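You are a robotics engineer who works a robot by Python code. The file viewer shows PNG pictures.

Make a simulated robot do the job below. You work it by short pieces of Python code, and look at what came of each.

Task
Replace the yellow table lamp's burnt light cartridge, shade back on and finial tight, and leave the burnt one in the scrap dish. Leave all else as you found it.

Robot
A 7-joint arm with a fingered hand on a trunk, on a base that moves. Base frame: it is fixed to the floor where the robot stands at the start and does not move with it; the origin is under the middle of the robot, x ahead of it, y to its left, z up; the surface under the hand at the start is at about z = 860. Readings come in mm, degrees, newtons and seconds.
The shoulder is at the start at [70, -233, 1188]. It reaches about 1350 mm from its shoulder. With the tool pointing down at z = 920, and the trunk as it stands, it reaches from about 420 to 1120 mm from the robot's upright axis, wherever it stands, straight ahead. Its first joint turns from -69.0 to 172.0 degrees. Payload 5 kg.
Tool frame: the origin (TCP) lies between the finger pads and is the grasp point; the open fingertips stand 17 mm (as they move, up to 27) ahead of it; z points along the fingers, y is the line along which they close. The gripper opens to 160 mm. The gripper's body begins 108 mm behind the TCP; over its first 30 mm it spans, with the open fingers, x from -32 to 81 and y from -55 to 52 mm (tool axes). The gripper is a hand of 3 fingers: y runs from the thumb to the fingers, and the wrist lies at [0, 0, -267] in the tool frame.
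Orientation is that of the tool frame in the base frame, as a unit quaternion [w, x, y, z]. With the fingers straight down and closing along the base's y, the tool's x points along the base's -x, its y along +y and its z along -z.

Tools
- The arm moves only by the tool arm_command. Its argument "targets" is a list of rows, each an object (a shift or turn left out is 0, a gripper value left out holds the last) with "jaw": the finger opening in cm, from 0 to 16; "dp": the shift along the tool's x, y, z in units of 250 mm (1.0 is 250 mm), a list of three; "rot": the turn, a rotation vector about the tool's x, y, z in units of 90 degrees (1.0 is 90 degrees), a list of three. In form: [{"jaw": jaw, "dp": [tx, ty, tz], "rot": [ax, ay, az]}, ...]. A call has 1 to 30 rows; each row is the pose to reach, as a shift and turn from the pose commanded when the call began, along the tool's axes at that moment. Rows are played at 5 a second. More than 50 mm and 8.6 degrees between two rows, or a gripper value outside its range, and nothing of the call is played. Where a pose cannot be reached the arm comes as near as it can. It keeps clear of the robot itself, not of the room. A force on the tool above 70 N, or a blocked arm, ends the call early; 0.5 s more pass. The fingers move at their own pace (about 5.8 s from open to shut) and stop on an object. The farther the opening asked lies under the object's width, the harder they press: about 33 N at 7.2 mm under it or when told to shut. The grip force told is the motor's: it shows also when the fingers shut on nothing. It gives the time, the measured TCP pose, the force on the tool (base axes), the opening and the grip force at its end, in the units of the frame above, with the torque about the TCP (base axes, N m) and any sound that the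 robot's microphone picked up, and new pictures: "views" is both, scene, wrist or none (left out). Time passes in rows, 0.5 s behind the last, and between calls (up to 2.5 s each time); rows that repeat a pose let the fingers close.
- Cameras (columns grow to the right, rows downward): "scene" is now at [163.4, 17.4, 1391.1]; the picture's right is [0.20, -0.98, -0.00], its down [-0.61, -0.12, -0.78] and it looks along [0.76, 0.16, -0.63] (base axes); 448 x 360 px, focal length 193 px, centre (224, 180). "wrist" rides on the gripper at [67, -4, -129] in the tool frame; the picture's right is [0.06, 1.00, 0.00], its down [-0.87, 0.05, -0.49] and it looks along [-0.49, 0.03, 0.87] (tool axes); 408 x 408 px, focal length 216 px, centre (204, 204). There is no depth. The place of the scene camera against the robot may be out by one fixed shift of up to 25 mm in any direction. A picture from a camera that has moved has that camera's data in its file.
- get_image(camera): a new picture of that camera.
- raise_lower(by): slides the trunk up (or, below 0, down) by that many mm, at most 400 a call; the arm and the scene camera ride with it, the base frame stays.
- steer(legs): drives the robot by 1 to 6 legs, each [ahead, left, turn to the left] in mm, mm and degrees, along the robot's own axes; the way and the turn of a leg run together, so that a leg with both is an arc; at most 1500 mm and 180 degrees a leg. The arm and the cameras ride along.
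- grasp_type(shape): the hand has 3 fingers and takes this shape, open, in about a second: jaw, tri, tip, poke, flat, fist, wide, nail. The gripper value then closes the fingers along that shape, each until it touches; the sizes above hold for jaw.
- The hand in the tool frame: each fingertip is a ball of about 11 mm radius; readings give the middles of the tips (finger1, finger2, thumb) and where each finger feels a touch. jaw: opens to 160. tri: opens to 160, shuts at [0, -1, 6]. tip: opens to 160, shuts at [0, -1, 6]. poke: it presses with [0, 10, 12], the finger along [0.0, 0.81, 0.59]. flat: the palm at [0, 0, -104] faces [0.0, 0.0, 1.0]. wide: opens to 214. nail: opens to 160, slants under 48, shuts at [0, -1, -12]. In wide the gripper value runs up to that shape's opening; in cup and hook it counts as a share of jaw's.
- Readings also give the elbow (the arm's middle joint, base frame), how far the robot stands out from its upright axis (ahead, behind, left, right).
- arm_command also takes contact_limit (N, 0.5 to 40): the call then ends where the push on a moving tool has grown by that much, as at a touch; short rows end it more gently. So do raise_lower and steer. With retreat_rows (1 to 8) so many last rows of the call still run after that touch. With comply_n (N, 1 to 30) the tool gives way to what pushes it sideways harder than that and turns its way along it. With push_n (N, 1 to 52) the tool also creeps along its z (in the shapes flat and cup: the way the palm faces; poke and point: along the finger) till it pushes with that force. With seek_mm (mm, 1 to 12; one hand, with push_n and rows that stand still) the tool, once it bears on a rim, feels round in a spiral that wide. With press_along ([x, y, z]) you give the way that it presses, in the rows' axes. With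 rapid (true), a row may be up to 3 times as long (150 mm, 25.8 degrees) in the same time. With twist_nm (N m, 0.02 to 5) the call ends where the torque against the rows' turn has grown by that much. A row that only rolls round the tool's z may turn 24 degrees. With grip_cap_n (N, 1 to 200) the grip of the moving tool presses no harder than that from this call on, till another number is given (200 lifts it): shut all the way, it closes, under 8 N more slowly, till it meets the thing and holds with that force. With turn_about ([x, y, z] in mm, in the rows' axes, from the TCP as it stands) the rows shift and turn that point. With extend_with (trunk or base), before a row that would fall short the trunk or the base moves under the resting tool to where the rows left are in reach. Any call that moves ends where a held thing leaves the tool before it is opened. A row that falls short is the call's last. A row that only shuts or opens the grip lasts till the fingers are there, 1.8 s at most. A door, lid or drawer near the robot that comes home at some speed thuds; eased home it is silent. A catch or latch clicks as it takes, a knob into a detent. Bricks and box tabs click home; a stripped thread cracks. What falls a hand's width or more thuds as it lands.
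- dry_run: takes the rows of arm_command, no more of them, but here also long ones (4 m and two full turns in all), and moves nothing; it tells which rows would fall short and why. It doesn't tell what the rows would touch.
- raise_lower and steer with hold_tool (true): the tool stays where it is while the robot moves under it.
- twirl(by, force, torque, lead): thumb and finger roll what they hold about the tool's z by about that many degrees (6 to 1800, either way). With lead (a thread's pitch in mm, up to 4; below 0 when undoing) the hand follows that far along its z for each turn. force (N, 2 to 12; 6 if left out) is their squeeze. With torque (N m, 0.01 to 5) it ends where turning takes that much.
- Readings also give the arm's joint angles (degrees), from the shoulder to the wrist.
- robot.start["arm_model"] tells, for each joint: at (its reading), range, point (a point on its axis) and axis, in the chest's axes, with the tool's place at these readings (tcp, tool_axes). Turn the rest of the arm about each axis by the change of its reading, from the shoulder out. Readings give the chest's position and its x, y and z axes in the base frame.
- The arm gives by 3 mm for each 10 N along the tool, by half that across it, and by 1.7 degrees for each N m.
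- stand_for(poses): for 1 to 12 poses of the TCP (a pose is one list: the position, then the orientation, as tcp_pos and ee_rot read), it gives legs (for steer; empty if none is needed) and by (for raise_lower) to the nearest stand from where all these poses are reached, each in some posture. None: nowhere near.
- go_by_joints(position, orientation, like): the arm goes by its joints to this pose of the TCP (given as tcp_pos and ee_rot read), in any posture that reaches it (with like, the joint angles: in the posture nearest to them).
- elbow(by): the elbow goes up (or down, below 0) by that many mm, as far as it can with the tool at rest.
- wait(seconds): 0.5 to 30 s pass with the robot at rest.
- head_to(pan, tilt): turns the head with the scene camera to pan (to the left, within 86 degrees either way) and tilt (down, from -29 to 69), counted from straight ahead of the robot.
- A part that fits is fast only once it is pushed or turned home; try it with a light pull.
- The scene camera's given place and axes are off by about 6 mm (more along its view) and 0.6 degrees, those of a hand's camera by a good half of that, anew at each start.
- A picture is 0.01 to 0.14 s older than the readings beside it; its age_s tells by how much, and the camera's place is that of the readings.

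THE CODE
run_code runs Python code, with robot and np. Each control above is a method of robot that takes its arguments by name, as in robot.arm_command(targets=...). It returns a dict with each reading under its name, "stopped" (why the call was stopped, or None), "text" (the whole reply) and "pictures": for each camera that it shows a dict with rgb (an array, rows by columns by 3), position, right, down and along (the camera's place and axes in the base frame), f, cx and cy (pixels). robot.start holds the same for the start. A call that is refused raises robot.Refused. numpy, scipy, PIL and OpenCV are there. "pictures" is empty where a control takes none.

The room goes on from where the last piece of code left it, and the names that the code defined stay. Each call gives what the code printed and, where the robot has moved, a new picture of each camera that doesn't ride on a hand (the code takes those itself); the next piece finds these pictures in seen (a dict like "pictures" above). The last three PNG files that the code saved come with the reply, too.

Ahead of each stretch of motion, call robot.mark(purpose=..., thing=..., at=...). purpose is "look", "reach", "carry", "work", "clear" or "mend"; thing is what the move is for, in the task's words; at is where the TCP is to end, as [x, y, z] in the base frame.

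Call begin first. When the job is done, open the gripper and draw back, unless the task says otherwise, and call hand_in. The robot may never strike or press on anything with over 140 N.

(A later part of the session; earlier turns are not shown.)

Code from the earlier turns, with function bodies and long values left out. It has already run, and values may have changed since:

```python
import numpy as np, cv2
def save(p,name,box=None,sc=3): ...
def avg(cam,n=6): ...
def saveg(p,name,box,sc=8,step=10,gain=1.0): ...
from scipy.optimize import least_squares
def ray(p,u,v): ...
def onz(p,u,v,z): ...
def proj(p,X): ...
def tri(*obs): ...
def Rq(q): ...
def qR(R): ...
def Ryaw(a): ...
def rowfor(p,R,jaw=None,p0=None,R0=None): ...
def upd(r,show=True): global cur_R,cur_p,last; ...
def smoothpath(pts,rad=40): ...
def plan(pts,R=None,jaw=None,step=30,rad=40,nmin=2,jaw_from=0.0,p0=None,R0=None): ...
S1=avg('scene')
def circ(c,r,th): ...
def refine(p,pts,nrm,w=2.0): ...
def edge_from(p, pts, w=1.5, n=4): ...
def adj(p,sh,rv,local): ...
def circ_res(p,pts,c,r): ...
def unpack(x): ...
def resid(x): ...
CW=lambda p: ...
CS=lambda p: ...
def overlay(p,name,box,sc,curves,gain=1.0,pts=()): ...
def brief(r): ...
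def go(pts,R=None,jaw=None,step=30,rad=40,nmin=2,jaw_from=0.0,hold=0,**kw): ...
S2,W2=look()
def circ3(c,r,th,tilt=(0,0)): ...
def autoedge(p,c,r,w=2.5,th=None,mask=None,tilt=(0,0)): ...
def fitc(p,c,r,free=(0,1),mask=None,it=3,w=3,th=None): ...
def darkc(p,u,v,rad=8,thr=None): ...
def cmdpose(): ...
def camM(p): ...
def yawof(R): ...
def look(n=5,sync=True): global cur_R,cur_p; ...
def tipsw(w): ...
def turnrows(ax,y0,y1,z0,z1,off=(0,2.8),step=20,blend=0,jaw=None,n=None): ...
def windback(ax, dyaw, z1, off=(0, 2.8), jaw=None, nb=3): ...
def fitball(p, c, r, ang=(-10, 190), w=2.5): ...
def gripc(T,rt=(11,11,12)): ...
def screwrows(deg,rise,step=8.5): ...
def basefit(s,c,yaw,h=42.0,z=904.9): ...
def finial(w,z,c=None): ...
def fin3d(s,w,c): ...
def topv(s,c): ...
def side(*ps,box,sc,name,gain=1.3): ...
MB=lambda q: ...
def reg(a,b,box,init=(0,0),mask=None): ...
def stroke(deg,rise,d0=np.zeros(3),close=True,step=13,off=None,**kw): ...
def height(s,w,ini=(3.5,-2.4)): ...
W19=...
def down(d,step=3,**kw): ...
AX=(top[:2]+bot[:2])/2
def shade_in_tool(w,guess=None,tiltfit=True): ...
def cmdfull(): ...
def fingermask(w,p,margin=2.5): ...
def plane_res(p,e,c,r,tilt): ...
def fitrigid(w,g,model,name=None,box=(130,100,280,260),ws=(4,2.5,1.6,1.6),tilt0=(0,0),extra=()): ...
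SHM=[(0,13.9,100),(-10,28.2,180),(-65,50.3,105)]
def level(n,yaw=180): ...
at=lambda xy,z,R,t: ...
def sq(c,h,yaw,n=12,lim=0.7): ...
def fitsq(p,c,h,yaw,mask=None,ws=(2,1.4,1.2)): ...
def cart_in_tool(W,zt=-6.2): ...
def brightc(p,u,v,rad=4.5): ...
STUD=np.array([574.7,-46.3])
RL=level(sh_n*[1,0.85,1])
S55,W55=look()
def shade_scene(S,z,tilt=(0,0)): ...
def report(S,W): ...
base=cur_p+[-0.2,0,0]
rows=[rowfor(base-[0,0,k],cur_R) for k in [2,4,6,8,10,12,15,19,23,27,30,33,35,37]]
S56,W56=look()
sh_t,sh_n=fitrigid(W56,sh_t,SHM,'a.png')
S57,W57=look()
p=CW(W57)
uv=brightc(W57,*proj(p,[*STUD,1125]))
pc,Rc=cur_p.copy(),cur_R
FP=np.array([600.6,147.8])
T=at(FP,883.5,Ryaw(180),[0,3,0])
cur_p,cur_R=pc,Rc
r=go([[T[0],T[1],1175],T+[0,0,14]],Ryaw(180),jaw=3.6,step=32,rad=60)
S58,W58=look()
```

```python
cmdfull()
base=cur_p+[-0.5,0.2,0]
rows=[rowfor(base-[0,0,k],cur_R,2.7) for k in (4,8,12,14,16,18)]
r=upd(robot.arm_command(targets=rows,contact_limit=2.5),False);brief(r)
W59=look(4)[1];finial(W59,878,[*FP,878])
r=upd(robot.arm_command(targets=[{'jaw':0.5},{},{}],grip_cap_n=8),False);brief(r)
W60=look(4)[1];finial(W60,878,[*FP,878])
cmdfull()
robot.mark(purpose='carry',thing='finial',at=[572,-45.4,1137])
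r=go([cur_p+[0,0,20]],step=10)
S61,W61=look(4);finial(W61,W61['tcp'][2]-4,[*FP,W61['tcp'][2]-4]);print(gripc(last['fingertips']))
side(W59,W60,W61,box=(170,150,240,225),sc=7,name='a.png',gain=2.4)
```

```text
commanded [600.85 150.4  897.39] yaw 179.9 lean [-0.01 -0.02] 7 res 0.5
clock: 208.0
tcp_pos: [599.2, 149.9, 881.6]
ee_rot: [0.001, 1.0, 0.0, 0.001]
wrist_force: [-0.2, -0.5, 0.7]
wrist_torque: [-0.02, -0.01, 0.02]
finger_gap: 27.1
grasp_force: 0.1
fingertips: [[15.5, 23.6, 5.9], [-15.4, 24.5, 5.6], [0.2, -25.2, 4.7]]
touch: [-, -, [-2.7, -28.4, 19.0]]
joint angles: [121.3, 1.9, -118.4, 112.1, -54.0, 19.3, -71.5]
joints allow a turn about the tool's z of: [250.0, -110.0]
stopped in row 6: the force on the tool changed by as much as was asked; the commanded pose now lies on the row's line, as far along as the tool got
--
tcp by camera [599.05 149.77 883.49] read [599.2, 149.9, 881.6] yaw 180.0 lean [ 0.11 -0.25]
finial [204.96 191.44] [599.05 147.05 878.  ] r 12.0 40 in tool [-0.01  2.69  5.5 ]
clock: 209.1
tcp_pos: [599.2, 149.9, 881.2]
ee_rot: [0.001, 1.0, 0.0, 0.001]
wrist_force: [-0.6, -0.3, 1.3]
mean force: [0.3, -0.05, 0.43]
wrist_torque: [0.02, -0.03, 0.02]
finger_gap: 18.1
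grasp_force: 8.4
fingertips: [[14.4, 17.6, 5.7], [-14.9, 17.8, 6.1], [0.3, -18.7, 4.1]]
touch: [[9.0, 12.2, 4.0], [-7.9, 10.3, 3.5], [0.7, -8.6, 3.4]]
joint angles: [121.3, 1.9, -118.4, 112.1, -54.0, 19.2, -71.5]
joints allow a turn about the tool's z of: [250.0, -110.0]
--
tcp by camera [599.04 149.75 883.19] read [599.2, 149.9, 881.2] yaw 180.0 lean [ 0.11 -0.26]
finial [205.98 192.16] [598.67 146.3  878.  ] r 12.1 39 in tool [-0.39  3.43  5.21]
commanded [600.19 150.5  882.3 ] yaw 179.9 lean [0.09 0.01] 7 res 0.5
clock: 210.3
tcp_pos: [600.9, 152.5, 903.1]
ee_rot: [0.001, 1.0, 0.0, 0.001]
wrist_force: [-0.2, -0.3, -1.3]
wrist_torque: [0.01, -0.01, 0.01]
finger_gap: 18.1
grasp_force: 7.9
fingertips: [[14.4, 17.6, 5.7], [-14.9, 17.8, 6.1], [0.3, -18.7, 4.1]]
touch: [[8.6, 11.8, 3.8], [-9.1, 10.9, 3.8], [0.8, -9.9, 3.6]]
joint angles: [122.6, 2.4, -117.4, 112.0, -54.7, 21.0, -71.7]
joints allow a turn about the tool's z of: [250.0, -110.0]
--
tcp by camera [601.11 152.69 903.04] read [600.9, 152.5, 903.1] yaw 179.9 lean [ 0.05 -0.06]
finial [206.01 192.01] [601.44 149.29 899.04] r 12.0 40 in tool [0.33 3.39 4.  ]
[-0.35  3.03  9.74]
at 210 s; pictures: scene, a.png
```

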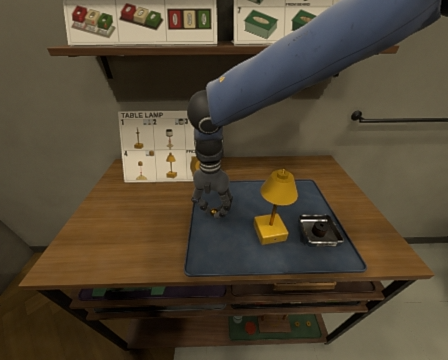

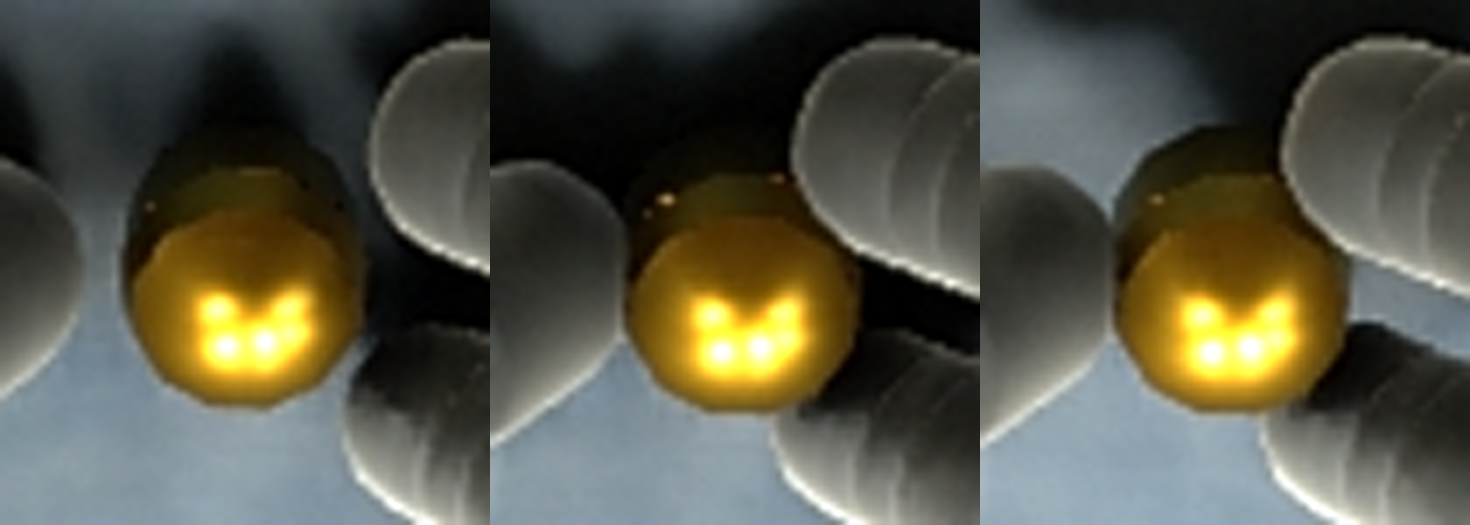

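```python
cmdfull();f_t=np.array([0,3.3,18.5]);STUD=np.array([574.6,-46.5])
T=at(STUD,1130,Ryaw(252),f_t)
r=go([[600,150,1185],[T[0],T[1],1190],T],Ryaw(252),step=30,rad=70)
S62,W62=look();X=finial(W62,W62['tcp'][2]-4.5,[*STUD,W62['tcp'][2]-4.5]);print(gripc(last['fingertips']))
SH2=[(-10,28.2,120),(-65,50.3,105)]
fitrigid(W62,[0,3.3,W62['tcp'][2]-1113],SH2,'b.png')
cmdfull()
side(W19,W61,W62,box=(170,140,240,225),sc=7,name='a.png',gain=1.6)
saveg(S62,'c.png',(255,140,315,205),14,gain=1.3)
```

```text
commanded [600.19 150.5  902.3 ] yaw 179.9 lean [0.09 0.01] 7 res 0.5
clock: 214.9
tcp_pos: [569.9, -45.8, 1148.3]
ee_rot: [-0.002, 0.809, 0.588, -0.003]
wrist_force: [0.0, -0.5, -1.9]
wrist_torque: [0.0, 0.04, -0.05]
finger_gap: 15.8
grasp_force: 5.9
fingertips: [[14.4, 17.6, 5.7], [-14.8, 16.4, 6.4], [-0.2, -18.8, 4.9]]
touch: [[9.1, 12.4, 5.2], [-9.1, 11.0, 4.3], [-0.1, -8.5, 5.3]]
joint angles: [151.3, 21.7, -124.5, 122.1, -53.2, 43.6, -154.8]
joints allow a turn about the tool's z of: [330.0, -20.0]
--
tcp by camera [ 571.18  -47.7  1147.98] read [569.9, -45.8, 1148.3] yaw -108.1 lean [-0.33 -0.07]
finial [205.32 192.36] [ 573.9   -48.82 1143.48] r 11.6 40 in tool [-0.21  2.95  4.49]
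[0.39 2.67 9.48]
fit [ 575.94  -47.79 1111.6 ] lean deg [-0.01 -0.11] in tool [ 1.5   4.73 36.36] axis in tool deg [-0.28 -0.27] med 0.09 [33, 47]
commanded [ 572.16  -44.98 1149.05] yaw -108.0 lean [-0.16 -0.1 ] 7 res 0.3
at 215 s; pictures: scene, b.png, a.png, c.png
```

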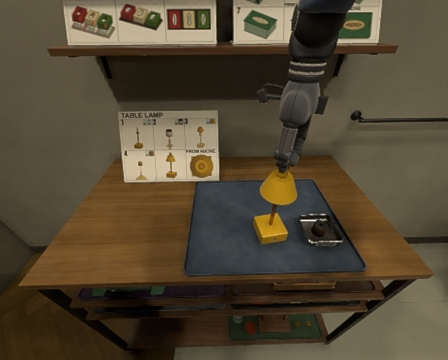

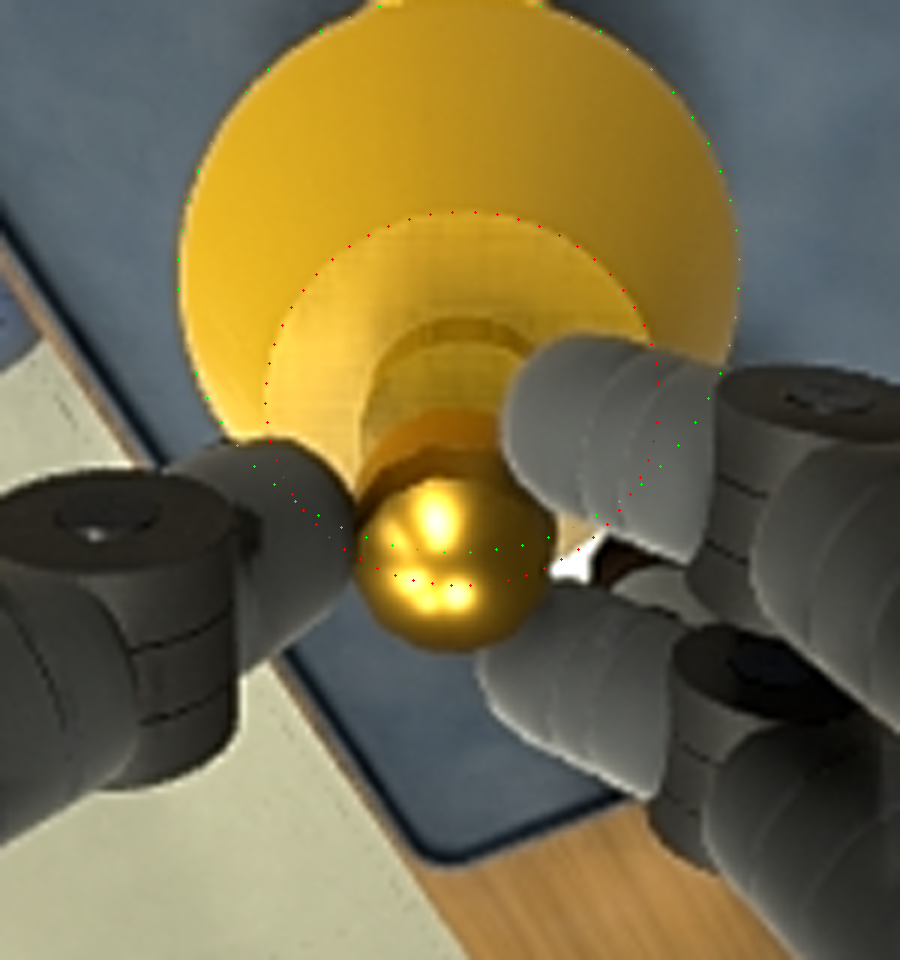

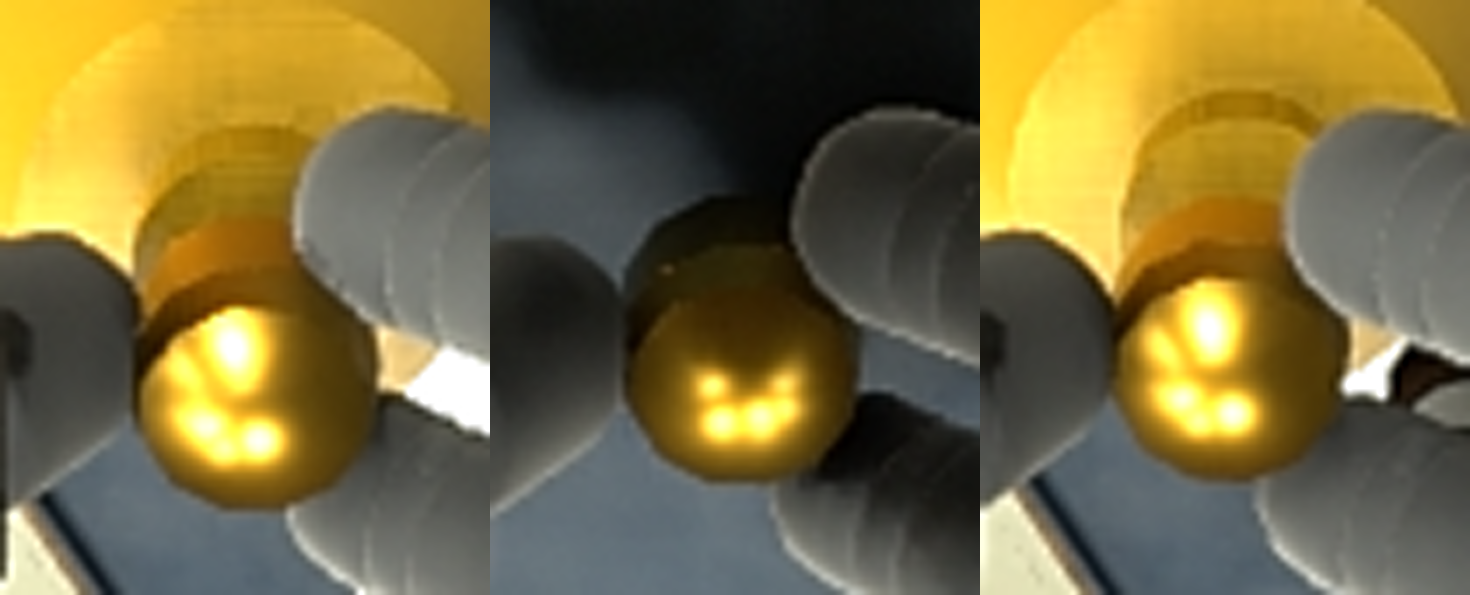

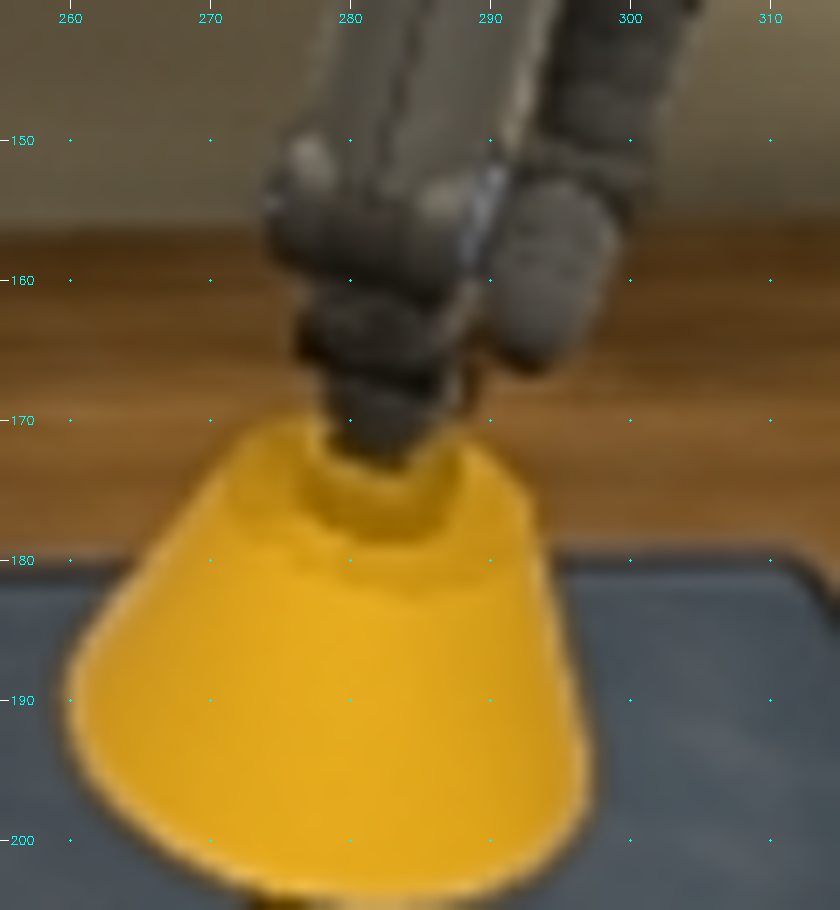

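```python
def fin_rel(W,zb=4.5):
    p=CW(W);c=W['tcp']+W['R'].apply([0,3,zb]);uv,a,n=fitball(p,c,12,(15,165));X=onz(p,*uv,c[2]);tb=W['R'].inv().apply(X-W['tcp'])
    dc=p['position'][:2]-X[:2];a0=np.arctan2(dc[1],dc[0])
    b=fitc(p,X-[0,0,14],11.9,(0,1),fingermask(W,p),w=1.8,th=a0+np.radians(np.linspace(-75,75,40)))[0];bb=W['R'].inv().apply(b[:3]-W['tcp'])
    t,n=fitrigid(W,[0,3.3,W['tcp'][2]-1112.5],SH2)
    print('ball',tb,'bottom',bb,'shade-ball (base)',W['R'].apply(t-tb));return t,tb
fin_rel(W62);fin_rel(W19,-1)
base=cur_p+[0.6,0.6,0]
rows=[rowfor(base-[0,0,k],cur_R) for k in (0.5,2,3.5,5,6.5,8,10,12,14,16)]
r=upd(robot.arm_command(targets=rows,contact_limit=2.5),False);brief(r)
S63,W63=look();fin_rel(W63);cmdfull()
side(W62,W63,box=(160,130,250,225),sc=7,name='a.png',gain=1.4)
```

```text
fit [ 575.95  -47.79 1111.6 ] lean deg [-0.01 -0.1 ] in tool [ 1.51  4.74 36.35] axis in tool deg [-0.27 -0.27] med 0.09 [33, 47]
ball [-0.23  2.95  4.5 ] bottom [ 0.59  3.42 18.5 ] shade-ball (base) [  2.05   1.05 -31.87]
fit [ 576.79  -49.31 1112.6 ] lean deg [-0.06 -0.19] in tool [-0.07  4.17 28.05] axis in tool deg [-0.22  0.16] med 0.09 [24, 43]
ball [ 0.08  3.64 -1.  ] bottom [ 0.62  3.34 13.  ] shade-ball (base) [  0.53  -0.35 -29.04]
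clock: 217.5
tcp_pos: [572.9, -45.4, 1135.4]
ee_rot: [-0.002, 0.81, 0.587, -0.003]
wrist_force: [-2.0, 0.5, -0.1]
wrist_torque: [0.04, 0.01, 0.02]
finger_gap: 14.8
grasp_force: 7.8
fingertips: [[14.4, 17.0, 6.4], [-15.1, 17.0, 4.9], [-0.2, -18.8, 4.9]]
touch: [[8.5, 11.0, 5.3], [-9.1, 11.1, 3.9], [0.7, -10.2, 5.1]]
joint angles: [150.2, 21.6, -124.5, 122.4, -53.0, 42.4, -154.3]
joints allow a turn about the tool's z of: [330.0, -20.0]
stopped in row 10: the force on the tool changed by as much as was asked; the commanded pose now lies on the row's line, as far along as the tool got
--
tcp by camera [ 571.32  -45.62 1136.3 ] read [572.9, -45.4, 1135.4] yaw -108.1 lean [-0.35  0.01]
fit [ 574.59  -47.1  1111.52] lean deg [ 0.09 -0.16] in tool [-0.34  3.71 24.76] axis in tool deg [-0.23 -0.2 ] med 0.10 [24, 47]
ball [-0.02  2.91  4.5 ] bottom [ 0.65  2.34 18.5 ] shade-ball (base) [  0.54  -0.56 -20.26]
commanded [ 572.55  -44.12 1135.88] yaw -108.0 lean [-0.08 -0.09] 7 res 0.5
at 217 s; pictures: scene, a.png
```

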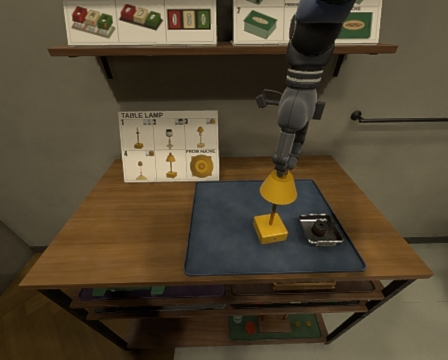

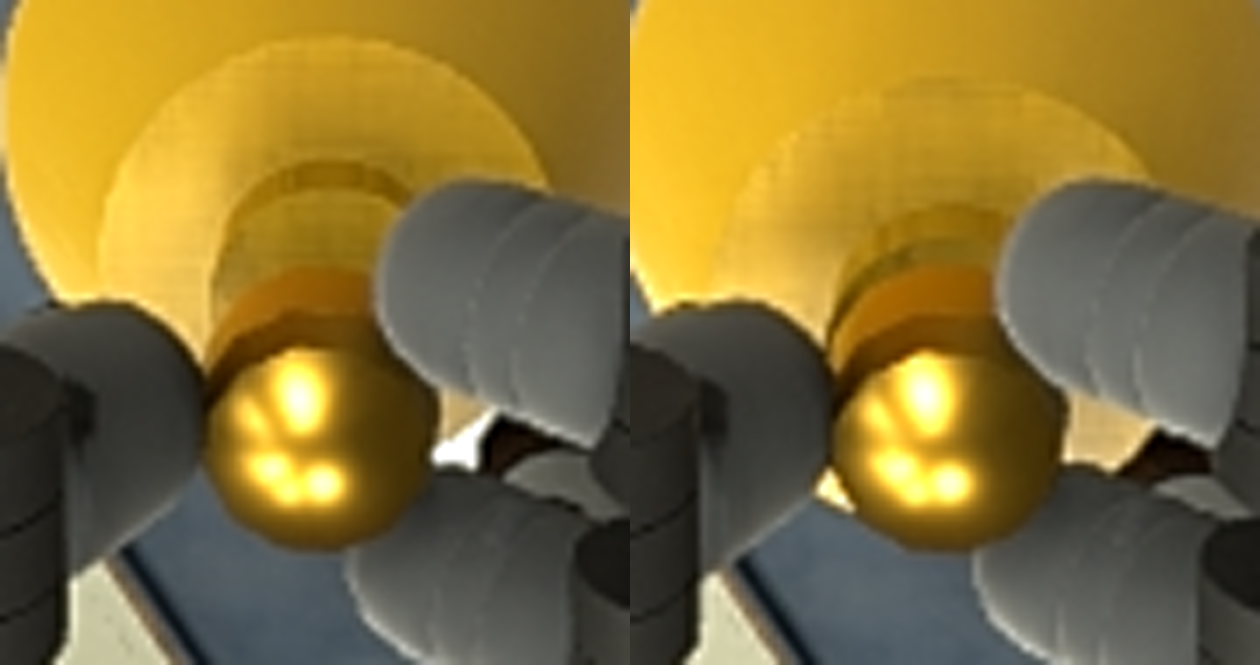

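```python
OFF=(0,3.0);FA=np.array([574.6,-46.3])
def recenter():
    d=cur_R.inv().apply(np.r_[FA,cur_p[2]]-cur_R.apply([*OFF,0])-cur_p);d[2]=0;return d
robot.mark(purpose='work',thing='finial',at=[573,-49,1134.5])
d0=recenter()*0.8;print(d0)
r=stroke(285,0,d0,close=False,step=12,push_n=2,twist_nm=0.12)
S64,W64=look();fin_rel(W64);cmdfull();print(basefit(S64,AX,20),gripc(last['fingertips']))
side(W63,W64,box=(160,130,250,225),sc=7,name='a.png',gain=1.4)
saveg(S64,'c.png',(255,140,315,205),14,gain=1.3)
```

```text
[-1.15 -0.3   0.  ]
clock: 222.9
tcp_pos: [573.2, -48.1, 1135.3]
ee_rot: [-0.001, 0.288, 0.958, -0.002]
wrist_force: [-1.6, 0.9, 0.8]
wrist_torque: [-0.01, 0.01, 0.01]
finger_gap: 15.8
grasp_force: 8.5
fingertips: [[14.4, 17.0, 6.4], [-15.1, 17.0, 4.9], [-0.3, -19.2, 3.8]]
touch: [[9.7, 11.0, 4.9], [-9.0, 11.7, 3.9], [0.7, -9.0, 3.6]]
joint angles: [130.0, 28.4, -98.2, 121.0, -81.5, 35.6, 126.1]
joints allow a turn about the tool's z of: [40.0, -300.0]
--
tcp by camera [ 573.58  -49.68 1135.33] read [573.2, -48.1, 1135.3] yaw -33.5 lean [-0.1  -0.21]
fit [ 575.75  -47.31 1112.86] lean deg [ 0.38 -0.21] in tool [-0.48  3.26 22.46] axis in tool deg [-0.46 -0.19] med 0.10 [19, 44]
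ball [-0.24  3.18  4.5 ] bottom [ 0.53  2.76 18.5 ] shade-ball (base) [  0.21  -0.13 -17.96]
commanded [ 573.19  -48.89 1134.23] yaw -32.9 lean [-0.07 -0.05] 7 res 0.3
[575.86 -45.46  22.  ] [-0.35  2.49  9.69]
at 223 s; pictures: scene, a.png, c.png
```

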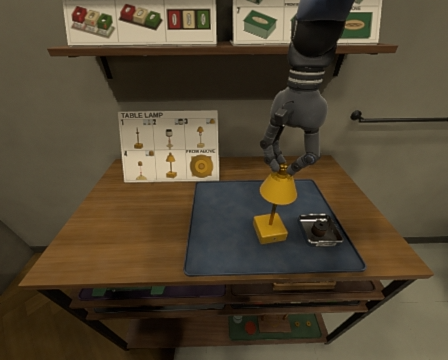

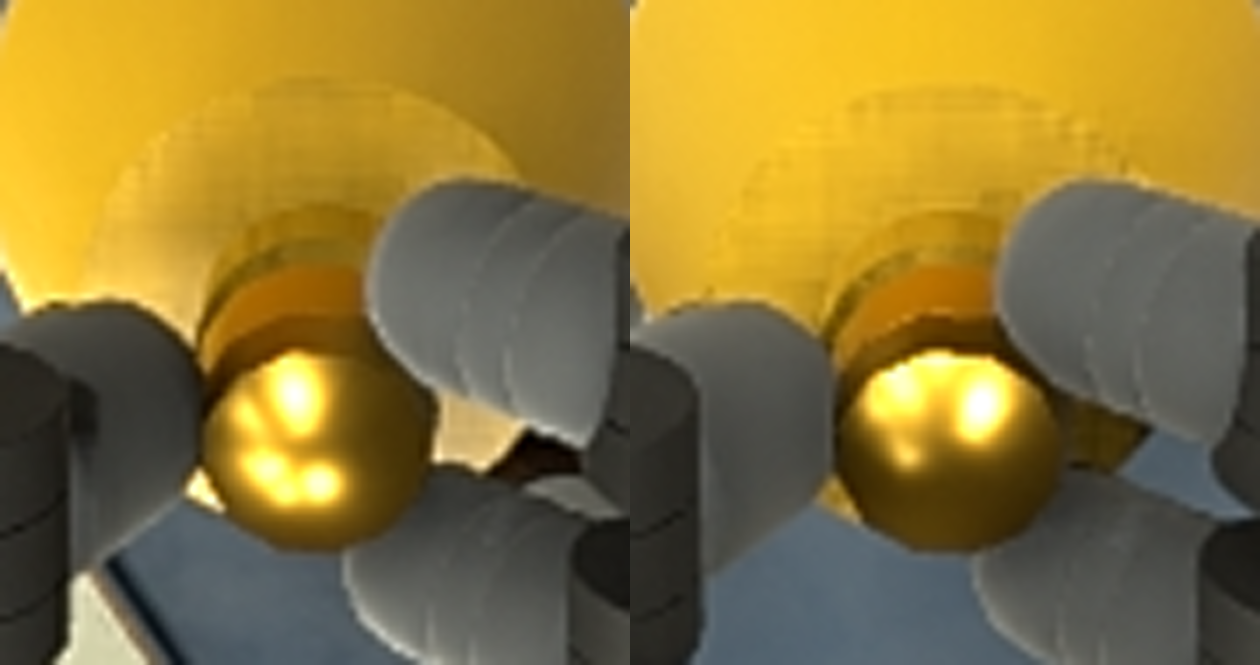

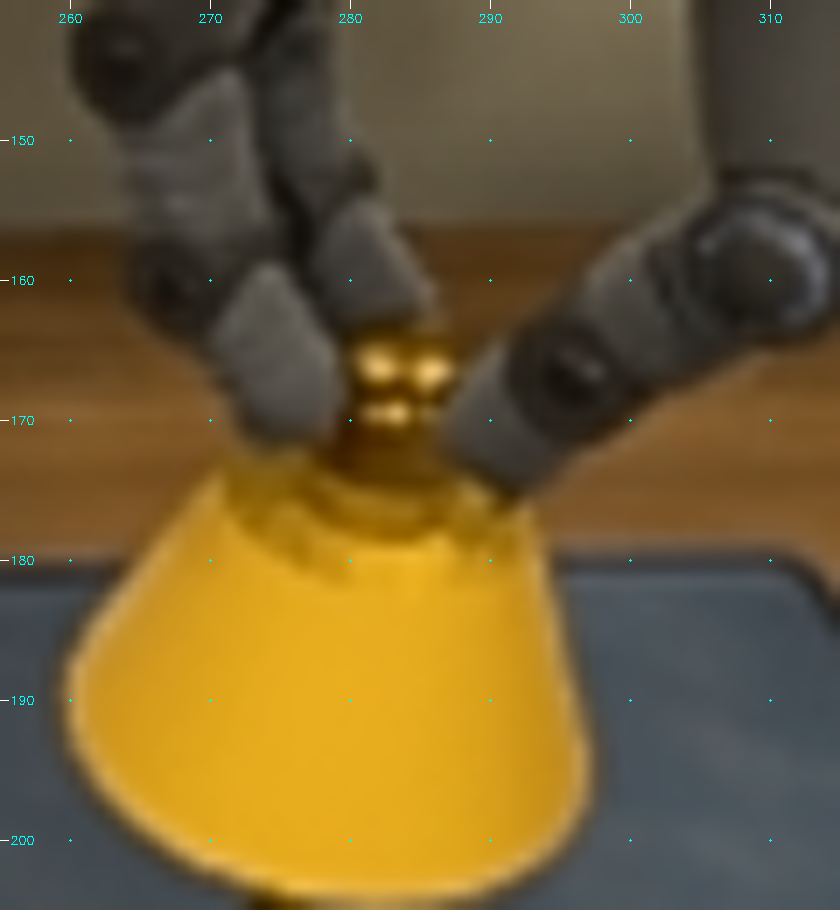

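```python
TIN=285
def over_hub(W):
    p=CW(W);t,n=fitrigid(W,[0,3.3,W['tcp'][2]-1112.5],SH2)
    c=W['tcp']+W['R'].apply([0,3,t[2]-16]);uv,a,_=fitball(p,c,12,(15,165));o,d=ray(p,*uv)
    o=W['R'].inv().apply(o-W['tcp']);d=W['R'].inv().apply(d);X=o+d*(t[0]-o[0])/d[0];return t[2]-X[2]
print('ref tight',over_hub(W2),'now',over_hub(W64))
def tighten(z,deg=285,cap=11,tw=0.09,step=13):
    global TIN,Sx,Wx
    cmdfull()
    robot.mark(purpose='work',thing='finial',at=[573,-49,z-1])
    r=upd(robot.arm_command(targets=[{'jaw':3.6}]+windback(FA,252-yawof(cur_R),z,off=OFF,nb=2)),False)
    Wo=look(3)[1];print('open: over hub %.1f'%over_hub(Wo))
    cmdfull()
    r=stroke(deg,-deg/360*1.25,step=step,twist_nm=tw,grip_cap_n=cap)
    Sx,Wx=look(4);y=yawof(cur_R);TIN+=(252-y)%360
    bf=basefit(Sx,AX,20);print('TIN',TIN,'over hub %.1f'%over_hub(Wx),bf,gripc(last['fingertips']));return r,bf
for z in (1131.5,1130.5):
    r,bf=tighten(z)
    if r['stopped'] or abs(bf[2]-21)>5: break
side(S64,Sx,box=(260,150,310,210),sc=12,name='a.png')
```

```text
fit [ 568.17  -40.06 1112.96] lean deg [ 0.03 -0.18] in tool [-0.07  0.78  8.54] axis in tool deg [-0.03 -0.41] med 0.09 [26, 40]
fit [ 575.75  -47.31 1112.86] lean deg [ 0.38 -0.21] in tool [-0.48  3.26 22.46] axis in tool deg [-0.46 -0.19] med 0.10 [19, 44]
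ref tight -0.993648540513993 now 17.428546942886744
commanded [ 573.19  -48.89 1134.23] yaw -32.9 lean [-0.07 -0.05] 7 res 0.3
tcp by camera [ 572.93  -45.5  1129.88] read [572.9, -44.8, 1130.2] yaw -107.9 lean [-0.09  0.04]
fit [ 575.5   -46.84 1111.6 ] lean deg [-0.06 -0.18] in tool [-0.49  2.89 18.28] axis in tool deg [-0.18 -0.1 ] med 0.11 [27, 44]
open: over hub 19.6
commanded [ 572.22  -45.6  1131.24] yaw -108.1 lean [-0.12  0.04] 7 res 0.4
clock: 233.3
tcp_pos: [574.3, -48.4, 1130.2]
ee_rot: [-0.001, 0.285, 0.959, 0.001]
wrist_force: [-2.3, 0.5, 0.2]
wrist_torque: [0.04, 0.0, 0.05]
finger_gap: 15.3
grasp_force: 11.1
fingertips: [[14.3, 17.2, 6.1], [-14.9, 16.8, 6.1], [0.8, -19.0, 4.9]]
touch: [[9.3, 11.4, 6.0], [-9.6, 11.5, 6.8], [-0.4, -10.4, 5.4]]
joint angles: [139.2, 26.8, -110.6, 122.1, -68.8, 38.2, 127.7]
joints allow a turn about the tool's z of: [40.0, -310.0]
--
tcp by camera [ 574.38  -50.43 1130.72] read [574.3, -48.4, 1130.2] yaw -33.0 lean [-0.18  0.17]
fit [ 576.5   -48.37 1112.84] lean deg [ 0.44 -0.54] in tool [-0.73  2.88 17.88] axis in tool deg [-0.42 -0.17] med 0.08 [21, 43]
TIN 569.9799842755417 over hub 16.8 [576.39 -45.65  21.85] [-0.1   2.54  9.55]
commanded [ 573.29  -48.91 1130.23] yaw -33.1 lean [-0.06 -0.1 ] 7 res 0.3
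tcp by camera [ 571.93  -44.84 1131.33] read [571.1, -44.5, 1131.7] yaw -108.1 lean [-0.08 -0.09]
fit [ 575.9   -46.32 1112.39] lean deg [-0.14 -0.09] in tool [-0.13  4.25 18.93] axis in tool deg [-0.24 -0.15] med 0.12 [28, 45]
open: over hub 18.1
commanded [ 571.87  -45.39 1130.63] yaw -108.0 lean [-0.06 -0.11] 7 res 0.5
clock: 244.0
tcp_pos: [573.3, -50.0, 1129.8]
ee_rot: [-0.001, 0.285, 0.959, -0.001]
wrist_force: [2.9, -0.4, 0.0]
wrist_torque: [0.03, -0.01, 0.03]
finger_gap: 12.1
grasp_force: 10.6
fingertips: [[14.7, 17.0, 5.6], [-14.5, 16.9, 5.7], [0.3, -16.9, 4.7]]
touch: [[9.4, 12.6, 6.2], [-10.2, 9.7, 6.0], [1.0, -7.9, 4.4]]
joint angles: [139.8, 26.6, -111.3, 122.3, -68.1, 38.3, 127.9]
joints allow a turn about the tool's z of: [40.0, -310.0]
--
tcp by camera [ 574.17  -50.63 1130.79] read [573.3, -50.0, 1129.8] yaw -33.0 lean [0.06 0.11]
fit [ 576.82  -47.82 1113.  ] lean deg [ 0.05 -0.27] in tool [-0.69  3.76 17.8 ] axis in tool deg [-0.18 -0.08] med 0.10 [22, 45]
TIN 855.0178234043196 over hub 15.4 [577.05 -46.76  20.32] [0.15 3.77 8.67]
at 244 s; pictures: scene, a.png
```

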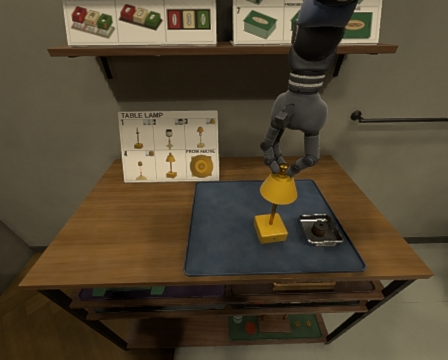

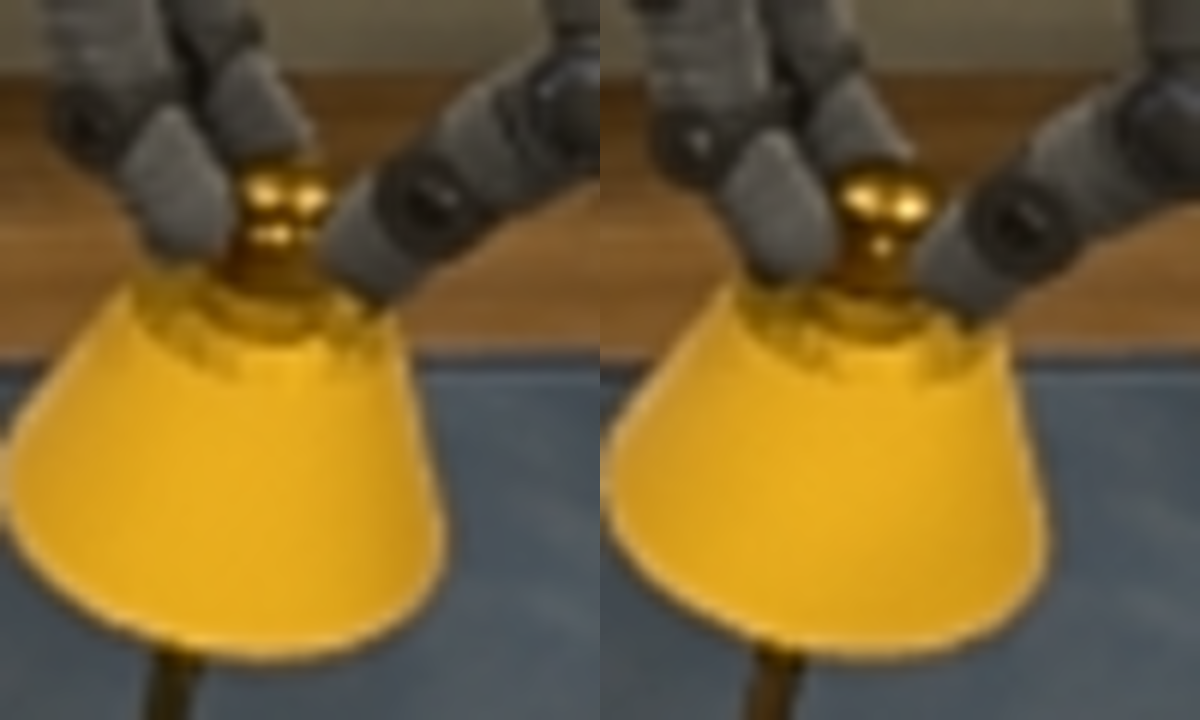

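```python
def over_hub(W):
    p=CW(W);t,n=fitrigid(W,[0,2.5,W['tcp'][2]-1112.5],SH2)
    c=W['tcp']+W['R'].apply([t[0],t[1],t[2]-15.5]);uv,a,_=fitball(p,c,12,(15,165));o,d=ray(p,*uv)
    o=W['R'].inv().apply(o-W['tcp']);d=W['R'].inv().apply(d);X=o+d*(t[0]-o[0])/d[0];return t[2]-X[2]
print('ref tight',over_hub(W2))
for z,st in ((1129.5,13),(1128.5,12),(1128,10.5),(1127.5,10.5)):
    FA=np.array(bf[:2])+[-1.0,-0.4]
    r,bf=tighten(z,step=st)
    if r['stopped'] or abs(bf[2]-20)>5: break
side(S64,Sx,box=(245,150,310,255),sc=9,name='a.png')
side(W2,Wx,box=(160,140,250,235),sc=7,name='b.png',gain=1.3)
```

```text
fit [ 568.17  -40.06 1112.72] lean deg [ 0.03 -0.19] in tool [-0.07  0.77  8.77] axis in tool deg [-0.03 -0.42] med 0.11 [26, 43]
ref tight 16.16817203813121
commanded [ 573.02  -48.93 1129.19] yaw -33.0 lean [-0.1   0.01] 7 res 0.5
tcp by camera [ 573.97  -46.57 1129.03] read [573.4, -46.8, 1129.9] yaw -107.6 lean [-0.12  0.09]
fit [ 577.15  -47.3  1110.56] lean deg [-0.1  -0.19] in tool [ 0.25  3.29 18.47] axis in tool deg [-0.16 -0.18] med 0.10 [27, 45]
open: over hub 17.4
commanded [ 573.19  -46.04 1129.46] yaw -108.0 lean [-0.16 -0.07] 7 res 0.3
clock: 254.9
tcp_pos: [575.0, -49.1, 1127.9]
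ee_rot: [-0.002, 0.283, 0.959, 0.002]
wrist_force: [-1.3, -1.1, 0.2]
wrist_torque: [0.02, 0.0, 0.04]
finger_gap: 15.6
grasp_force: 11.1
fingertips: [[14.4, 15.8, 5.4], [-15.2, 16.1, 5.8], [0.1, -17.9, 4.1]]
touch: [[10.2, 10.0, 5.6], [-9.0, 10.7, 5.5], [-0.4, -8.9, 3.1]]
joint angles: [137.4, 27.2, -108.6, 121.9, -71.0, 37.7, 127.0]
joints allow a turn about the tool's z of: [40.0, -300.0]
--
tcp by camera [ 576.18  -50.19 1129.55] read [575.0, -49.1, 1127.9] yaw -32.8 lean [-0.13  0.2 ]
fit [ 577.16  -48.42 1112.81] lean deg [-0.02 -0.29] in tool [ 0.07  1.99 16.74] axis in tool deg [ 0.08 -0.16] med 0.10 [20, 46]
TIN 1139.826816633583 over hub 15.4 [577.07 -47.3   17.35] [-0.53  2.85  8.76]
commanded [ 574.11  -49.43 1129.3 ] yaw -33.0 lean [-0.15 -0.08] 7 res 0.2
tcp by camera [ 572.98  -47.43 1129.77] read [571.1, -47.0, 1128.3] yaw -107.8 lean [-0.22 -0.  ]
fit [ 577.19  -49.31 1113.88] lean deg [-0.1  -0.16] in tool [-0.49  4.64 15.87] axis in tool deg [-0.25 -0.25] med 0.13 [26, 43]
open: over hub 15.7
commanded [ 573.53  -46.73 1128.16] yaw -108.0 lean [-0.14 -0.  ] 7 res 0.2
clock: 265.7
tcp_pos: [573.9, -49.6, 1126.0]
ee_rot: [-0.002, 0.285, 0.958, 0.001]
wrist_force: [-1.9, -0.9, -0.4]
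wrist_torque: [0.01, 0.0, 0.04]
finger_gap: 15.1
grasp_force: 9.2
fingertips: [[15.2, 16.2, 6.1], [-14.3, 16.6, 5.8], [-0.1, -18.5, 4.1]]
touch: [[10.7, 9.6, 6.1], [-8.6, 11.5, 7.0], [-0.9, -7.4, 5.0]]
joint angles: [138.7, 26.9, -110.5, 122.0, -69.1, 37.8, 127.5]
joints allow a turn about the tool's z of: [40.0, -310.0]
--
tcp by camera [ 575.96  -50.83 1127.26] read [573.9, -49.6, 1126.0] yaw -33.1 lean [-0.14  0.15]
fit [ 578.07  -48.92 1112.12] lean deg [ 0.45 -0.32] in tool [-0.78  2.74 15.15] axis in tool deg [-0.35  0.03] med 0.09 [20, 45]
TIN 1424.9673180731186 over hub 14.6 [577.93 -47.83  15.02] [0.26 2.66 9.16]
commanded [ 575.27  -50.16 1127.2 ] yaw -33.0 lean [-0.12 -0.08] 7 res 0.2
tcp by camera [ 573.05  -47.95 1127.32] read [573.5, -47.1, 1128.7] yaw -107.8 lean [-0.01 -0.01]
fit [ 576.39  -49.35 1111.45] lean deg [-0.1  -0.15] in tool [-0.31  3.62 15.86] axis in tool deg [-0.18 -0.06] med 0.09 [26, 40]
open: over hub 15.0
commanded [ 573.36  -48.22 1127.76] yaw -108.0 lean [-0.16 -0.07] 7 res 0.3
clock: 274.6
tcp_pos: [576.9, -46.7, 1127.0]
ee_rot: [0.002, 0.919, -0.393, -0.003]
wrist_force: [-1.2, -2.9, -0.3]
wrist_torque: [0.02, 0.07, 0.06]
finger_gap: 14.5
grasp_force: 10.6
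fingertips: [[15.3, 16.2, 5.8], [-15.3, 18.7, 5.9], [0.6, -17.2, 3.5]]
touch: [[9.3, 12.2, 8.4], [-10.2, 11.5, 6.7], [1.1, -7.5, 4.4]]
joint angles: [141.8, 25.2, -114.8, 121.6, -64.7, 39.2, -38.8]
joints allow a turn about the tool's z of: [210.0, -140.0]
stopped in row 15: the torque grew by the amount asked; the commanded pose is now the measured one
--
tcp by camera [ 579.43  -46.91 1127.86] read [576.9, -46.7, 1127.0] yaw 133.5 lean [-0.28  0.03]
fit [ 575.02  -49.9  1112.65] lean deg [-0.04  0.59] in tool [-0.82  5.21 15.24] axis in tool deg [-0.67 -0.2 ] med 0.10 [20, 46]
TIN 1543.4394081014366 over hub 15.7 [575.88 -51.73   7.81] [-1.09  4.1   9.37]
at 275 s; pictures: scene, a.png, b.png
```

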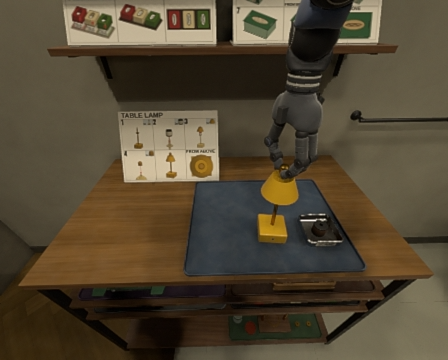

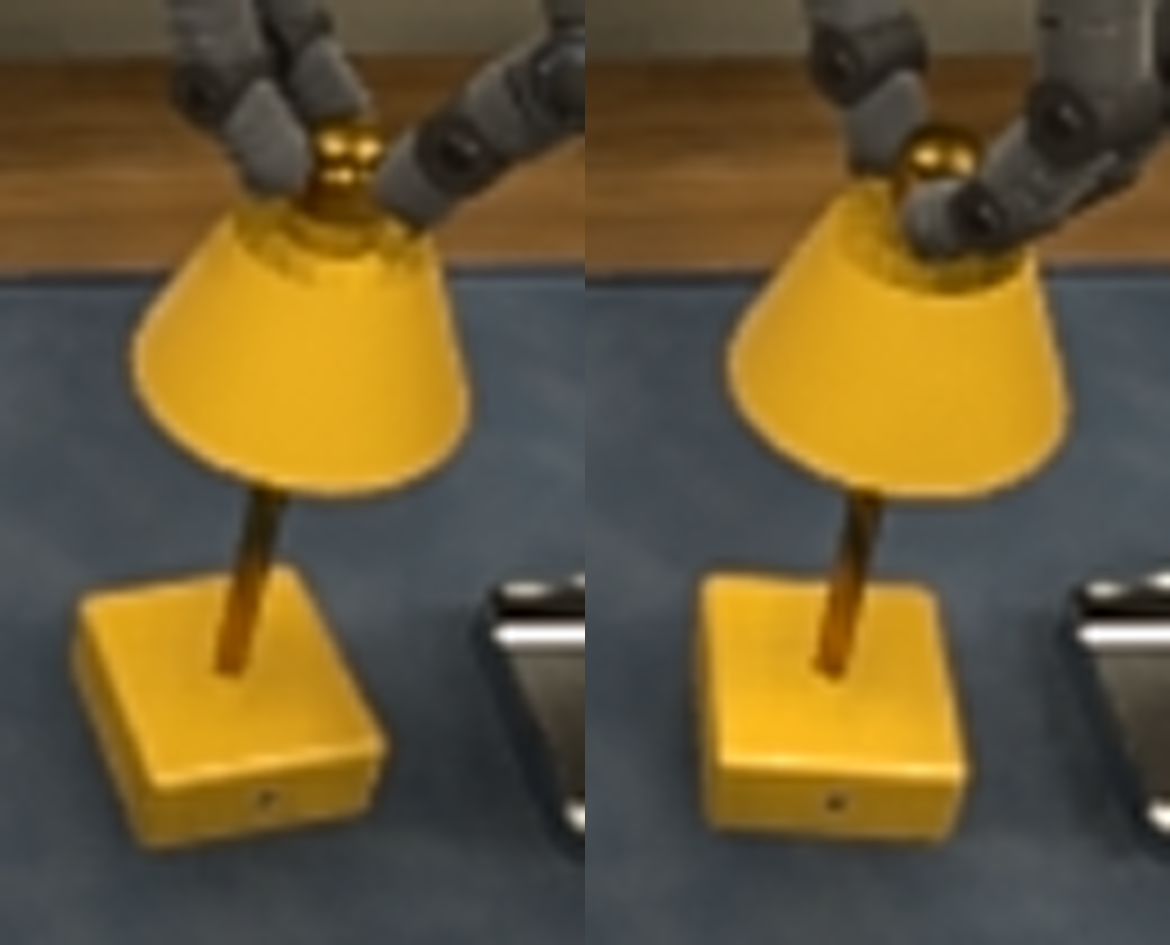

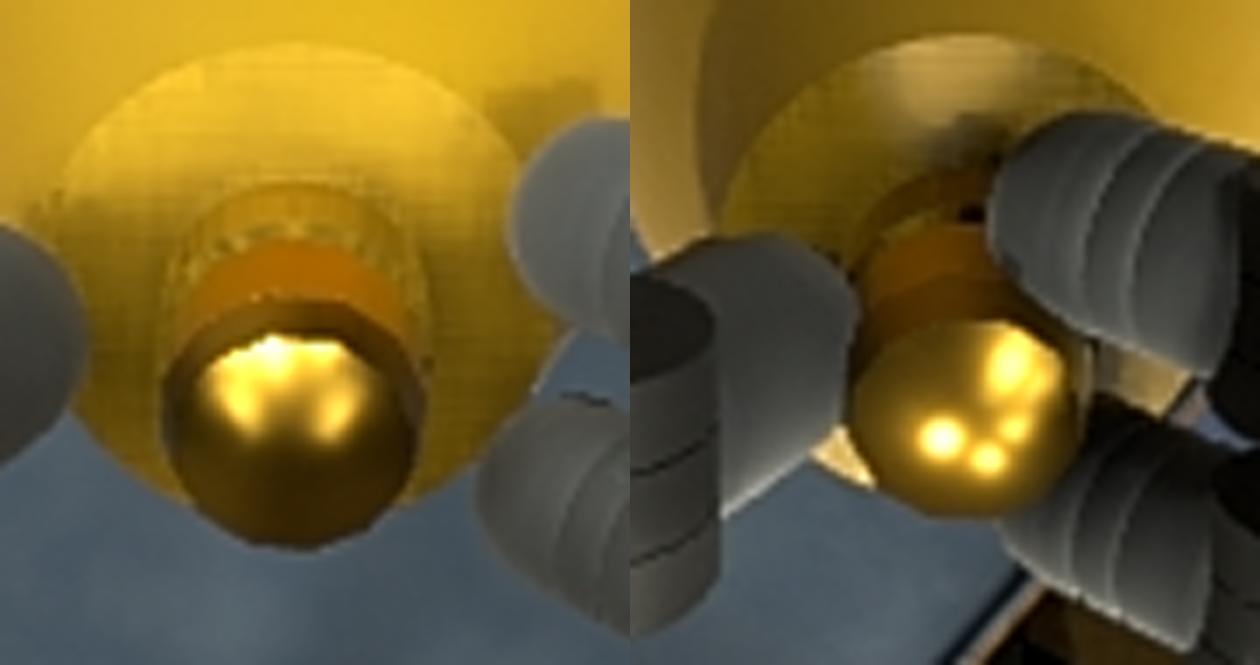

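```python
cmdfull()
FA=np.array([575.0,-52.2])
T=at(FA,1132,cur_R,[*OFF,0])
robot.mark(purpose='work',thing='finial',at=T.tolist())
r=upd(robot.arm_command(targets=[{'jaw':3.2}]+plan([T],Ryaw(yawof(cur_R)))),False);brief(r)
S65,W65=look();print(over_hub(W65),basefit(S65,FA,10));X=finial(W65,1127)
def fin_h(s,w,ini):
    bg=reg(S1,s,(190,150,225,180));d=reg(S1,s,(275,163,288,171),ini,lambda x,y:(x-281.2)**2+(y-169.6)**2<6**2)-bg
    p=CW(w);b=fitc(p,[*FA,1047.4],50.3,(0,1,2),MB)[0];bs=fitc(CS(s),[*FA,1047.4],50.3,(0,1),lambda q:q[:,1]>192)[0]
    p['position']=p['position']+bs[:3]-b[:3]
    uv,a,n=fitball(p,[*bs[:2],1127],12,(15,165));print(d,tri((CS(S1),281.2+d[0],169.9+d[1]),(p,*uv)),bs[:2])
fin_h(S65,W65,(4,-1.2))
cmdfull()
side(S2,S65,box=(255,155,305,210),sc=12,name='a.png')
side(W2,W65,box=(160,140,250,235),sc=7,name='b.png',gain=1.3)
```

```text
commanded [ 577.99  -46.47 1127.66] yaw 133.6 lean [-0.22 -0.02] 7 res 0.3
clock: 276.5
tcp_pos: [577.7, -51.2, 1131.3]
ee_rot: [0.0, 0.919, -0.393, -0.003]
wrist_force: [-0.7, -0.1, -0.7]
wrist_torque: [0.0, 0.01, -0.03]
finger_gap: 33.7
grasp_force: 0.1
fingertips: [[15.1, 26.6, 6.3], [-15.2, 27.2, 5.7], [-0.2, -28.1, 3.8]]
joint angles: [142.2, 25.6, -114.8, 121.7, -65.0, 39.5, -39.1]
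joints allow a turn about the tool's z of: [210.0, -140.0]
--
tcp by camera [ 576.93  -51.08 1131.48] read [577.7, -51.2, 1131.3] yaw 133.6 lean [-0.29  0.03]
fit [ 573.56  -52.98 1112.06] lean deg [0.12 0.22] in tool [-0.87  3.69 19.43] axis in tool deg [-0.3  -0.05] med 0.10 [27, 45]
16.248394028549978 [575.93 -51.3    7.76]
finial [205.72 194.06] [ 573.46  -52.25 1127.  ] r 11.8 40 in tool [-1.53  3.3   4.5 ]
[ 4.77 -1.22] (array([ 574.24,  -51.56, 1128.22]), [0.6, 0.6]) [574.1  -51.76]
commanded [ 577.49  -50.39 1132.13] yaw 133.6 lean [0.08 0.03] 7 res 0.3
at 276 s; pictures: scene, a.png, b.png
```

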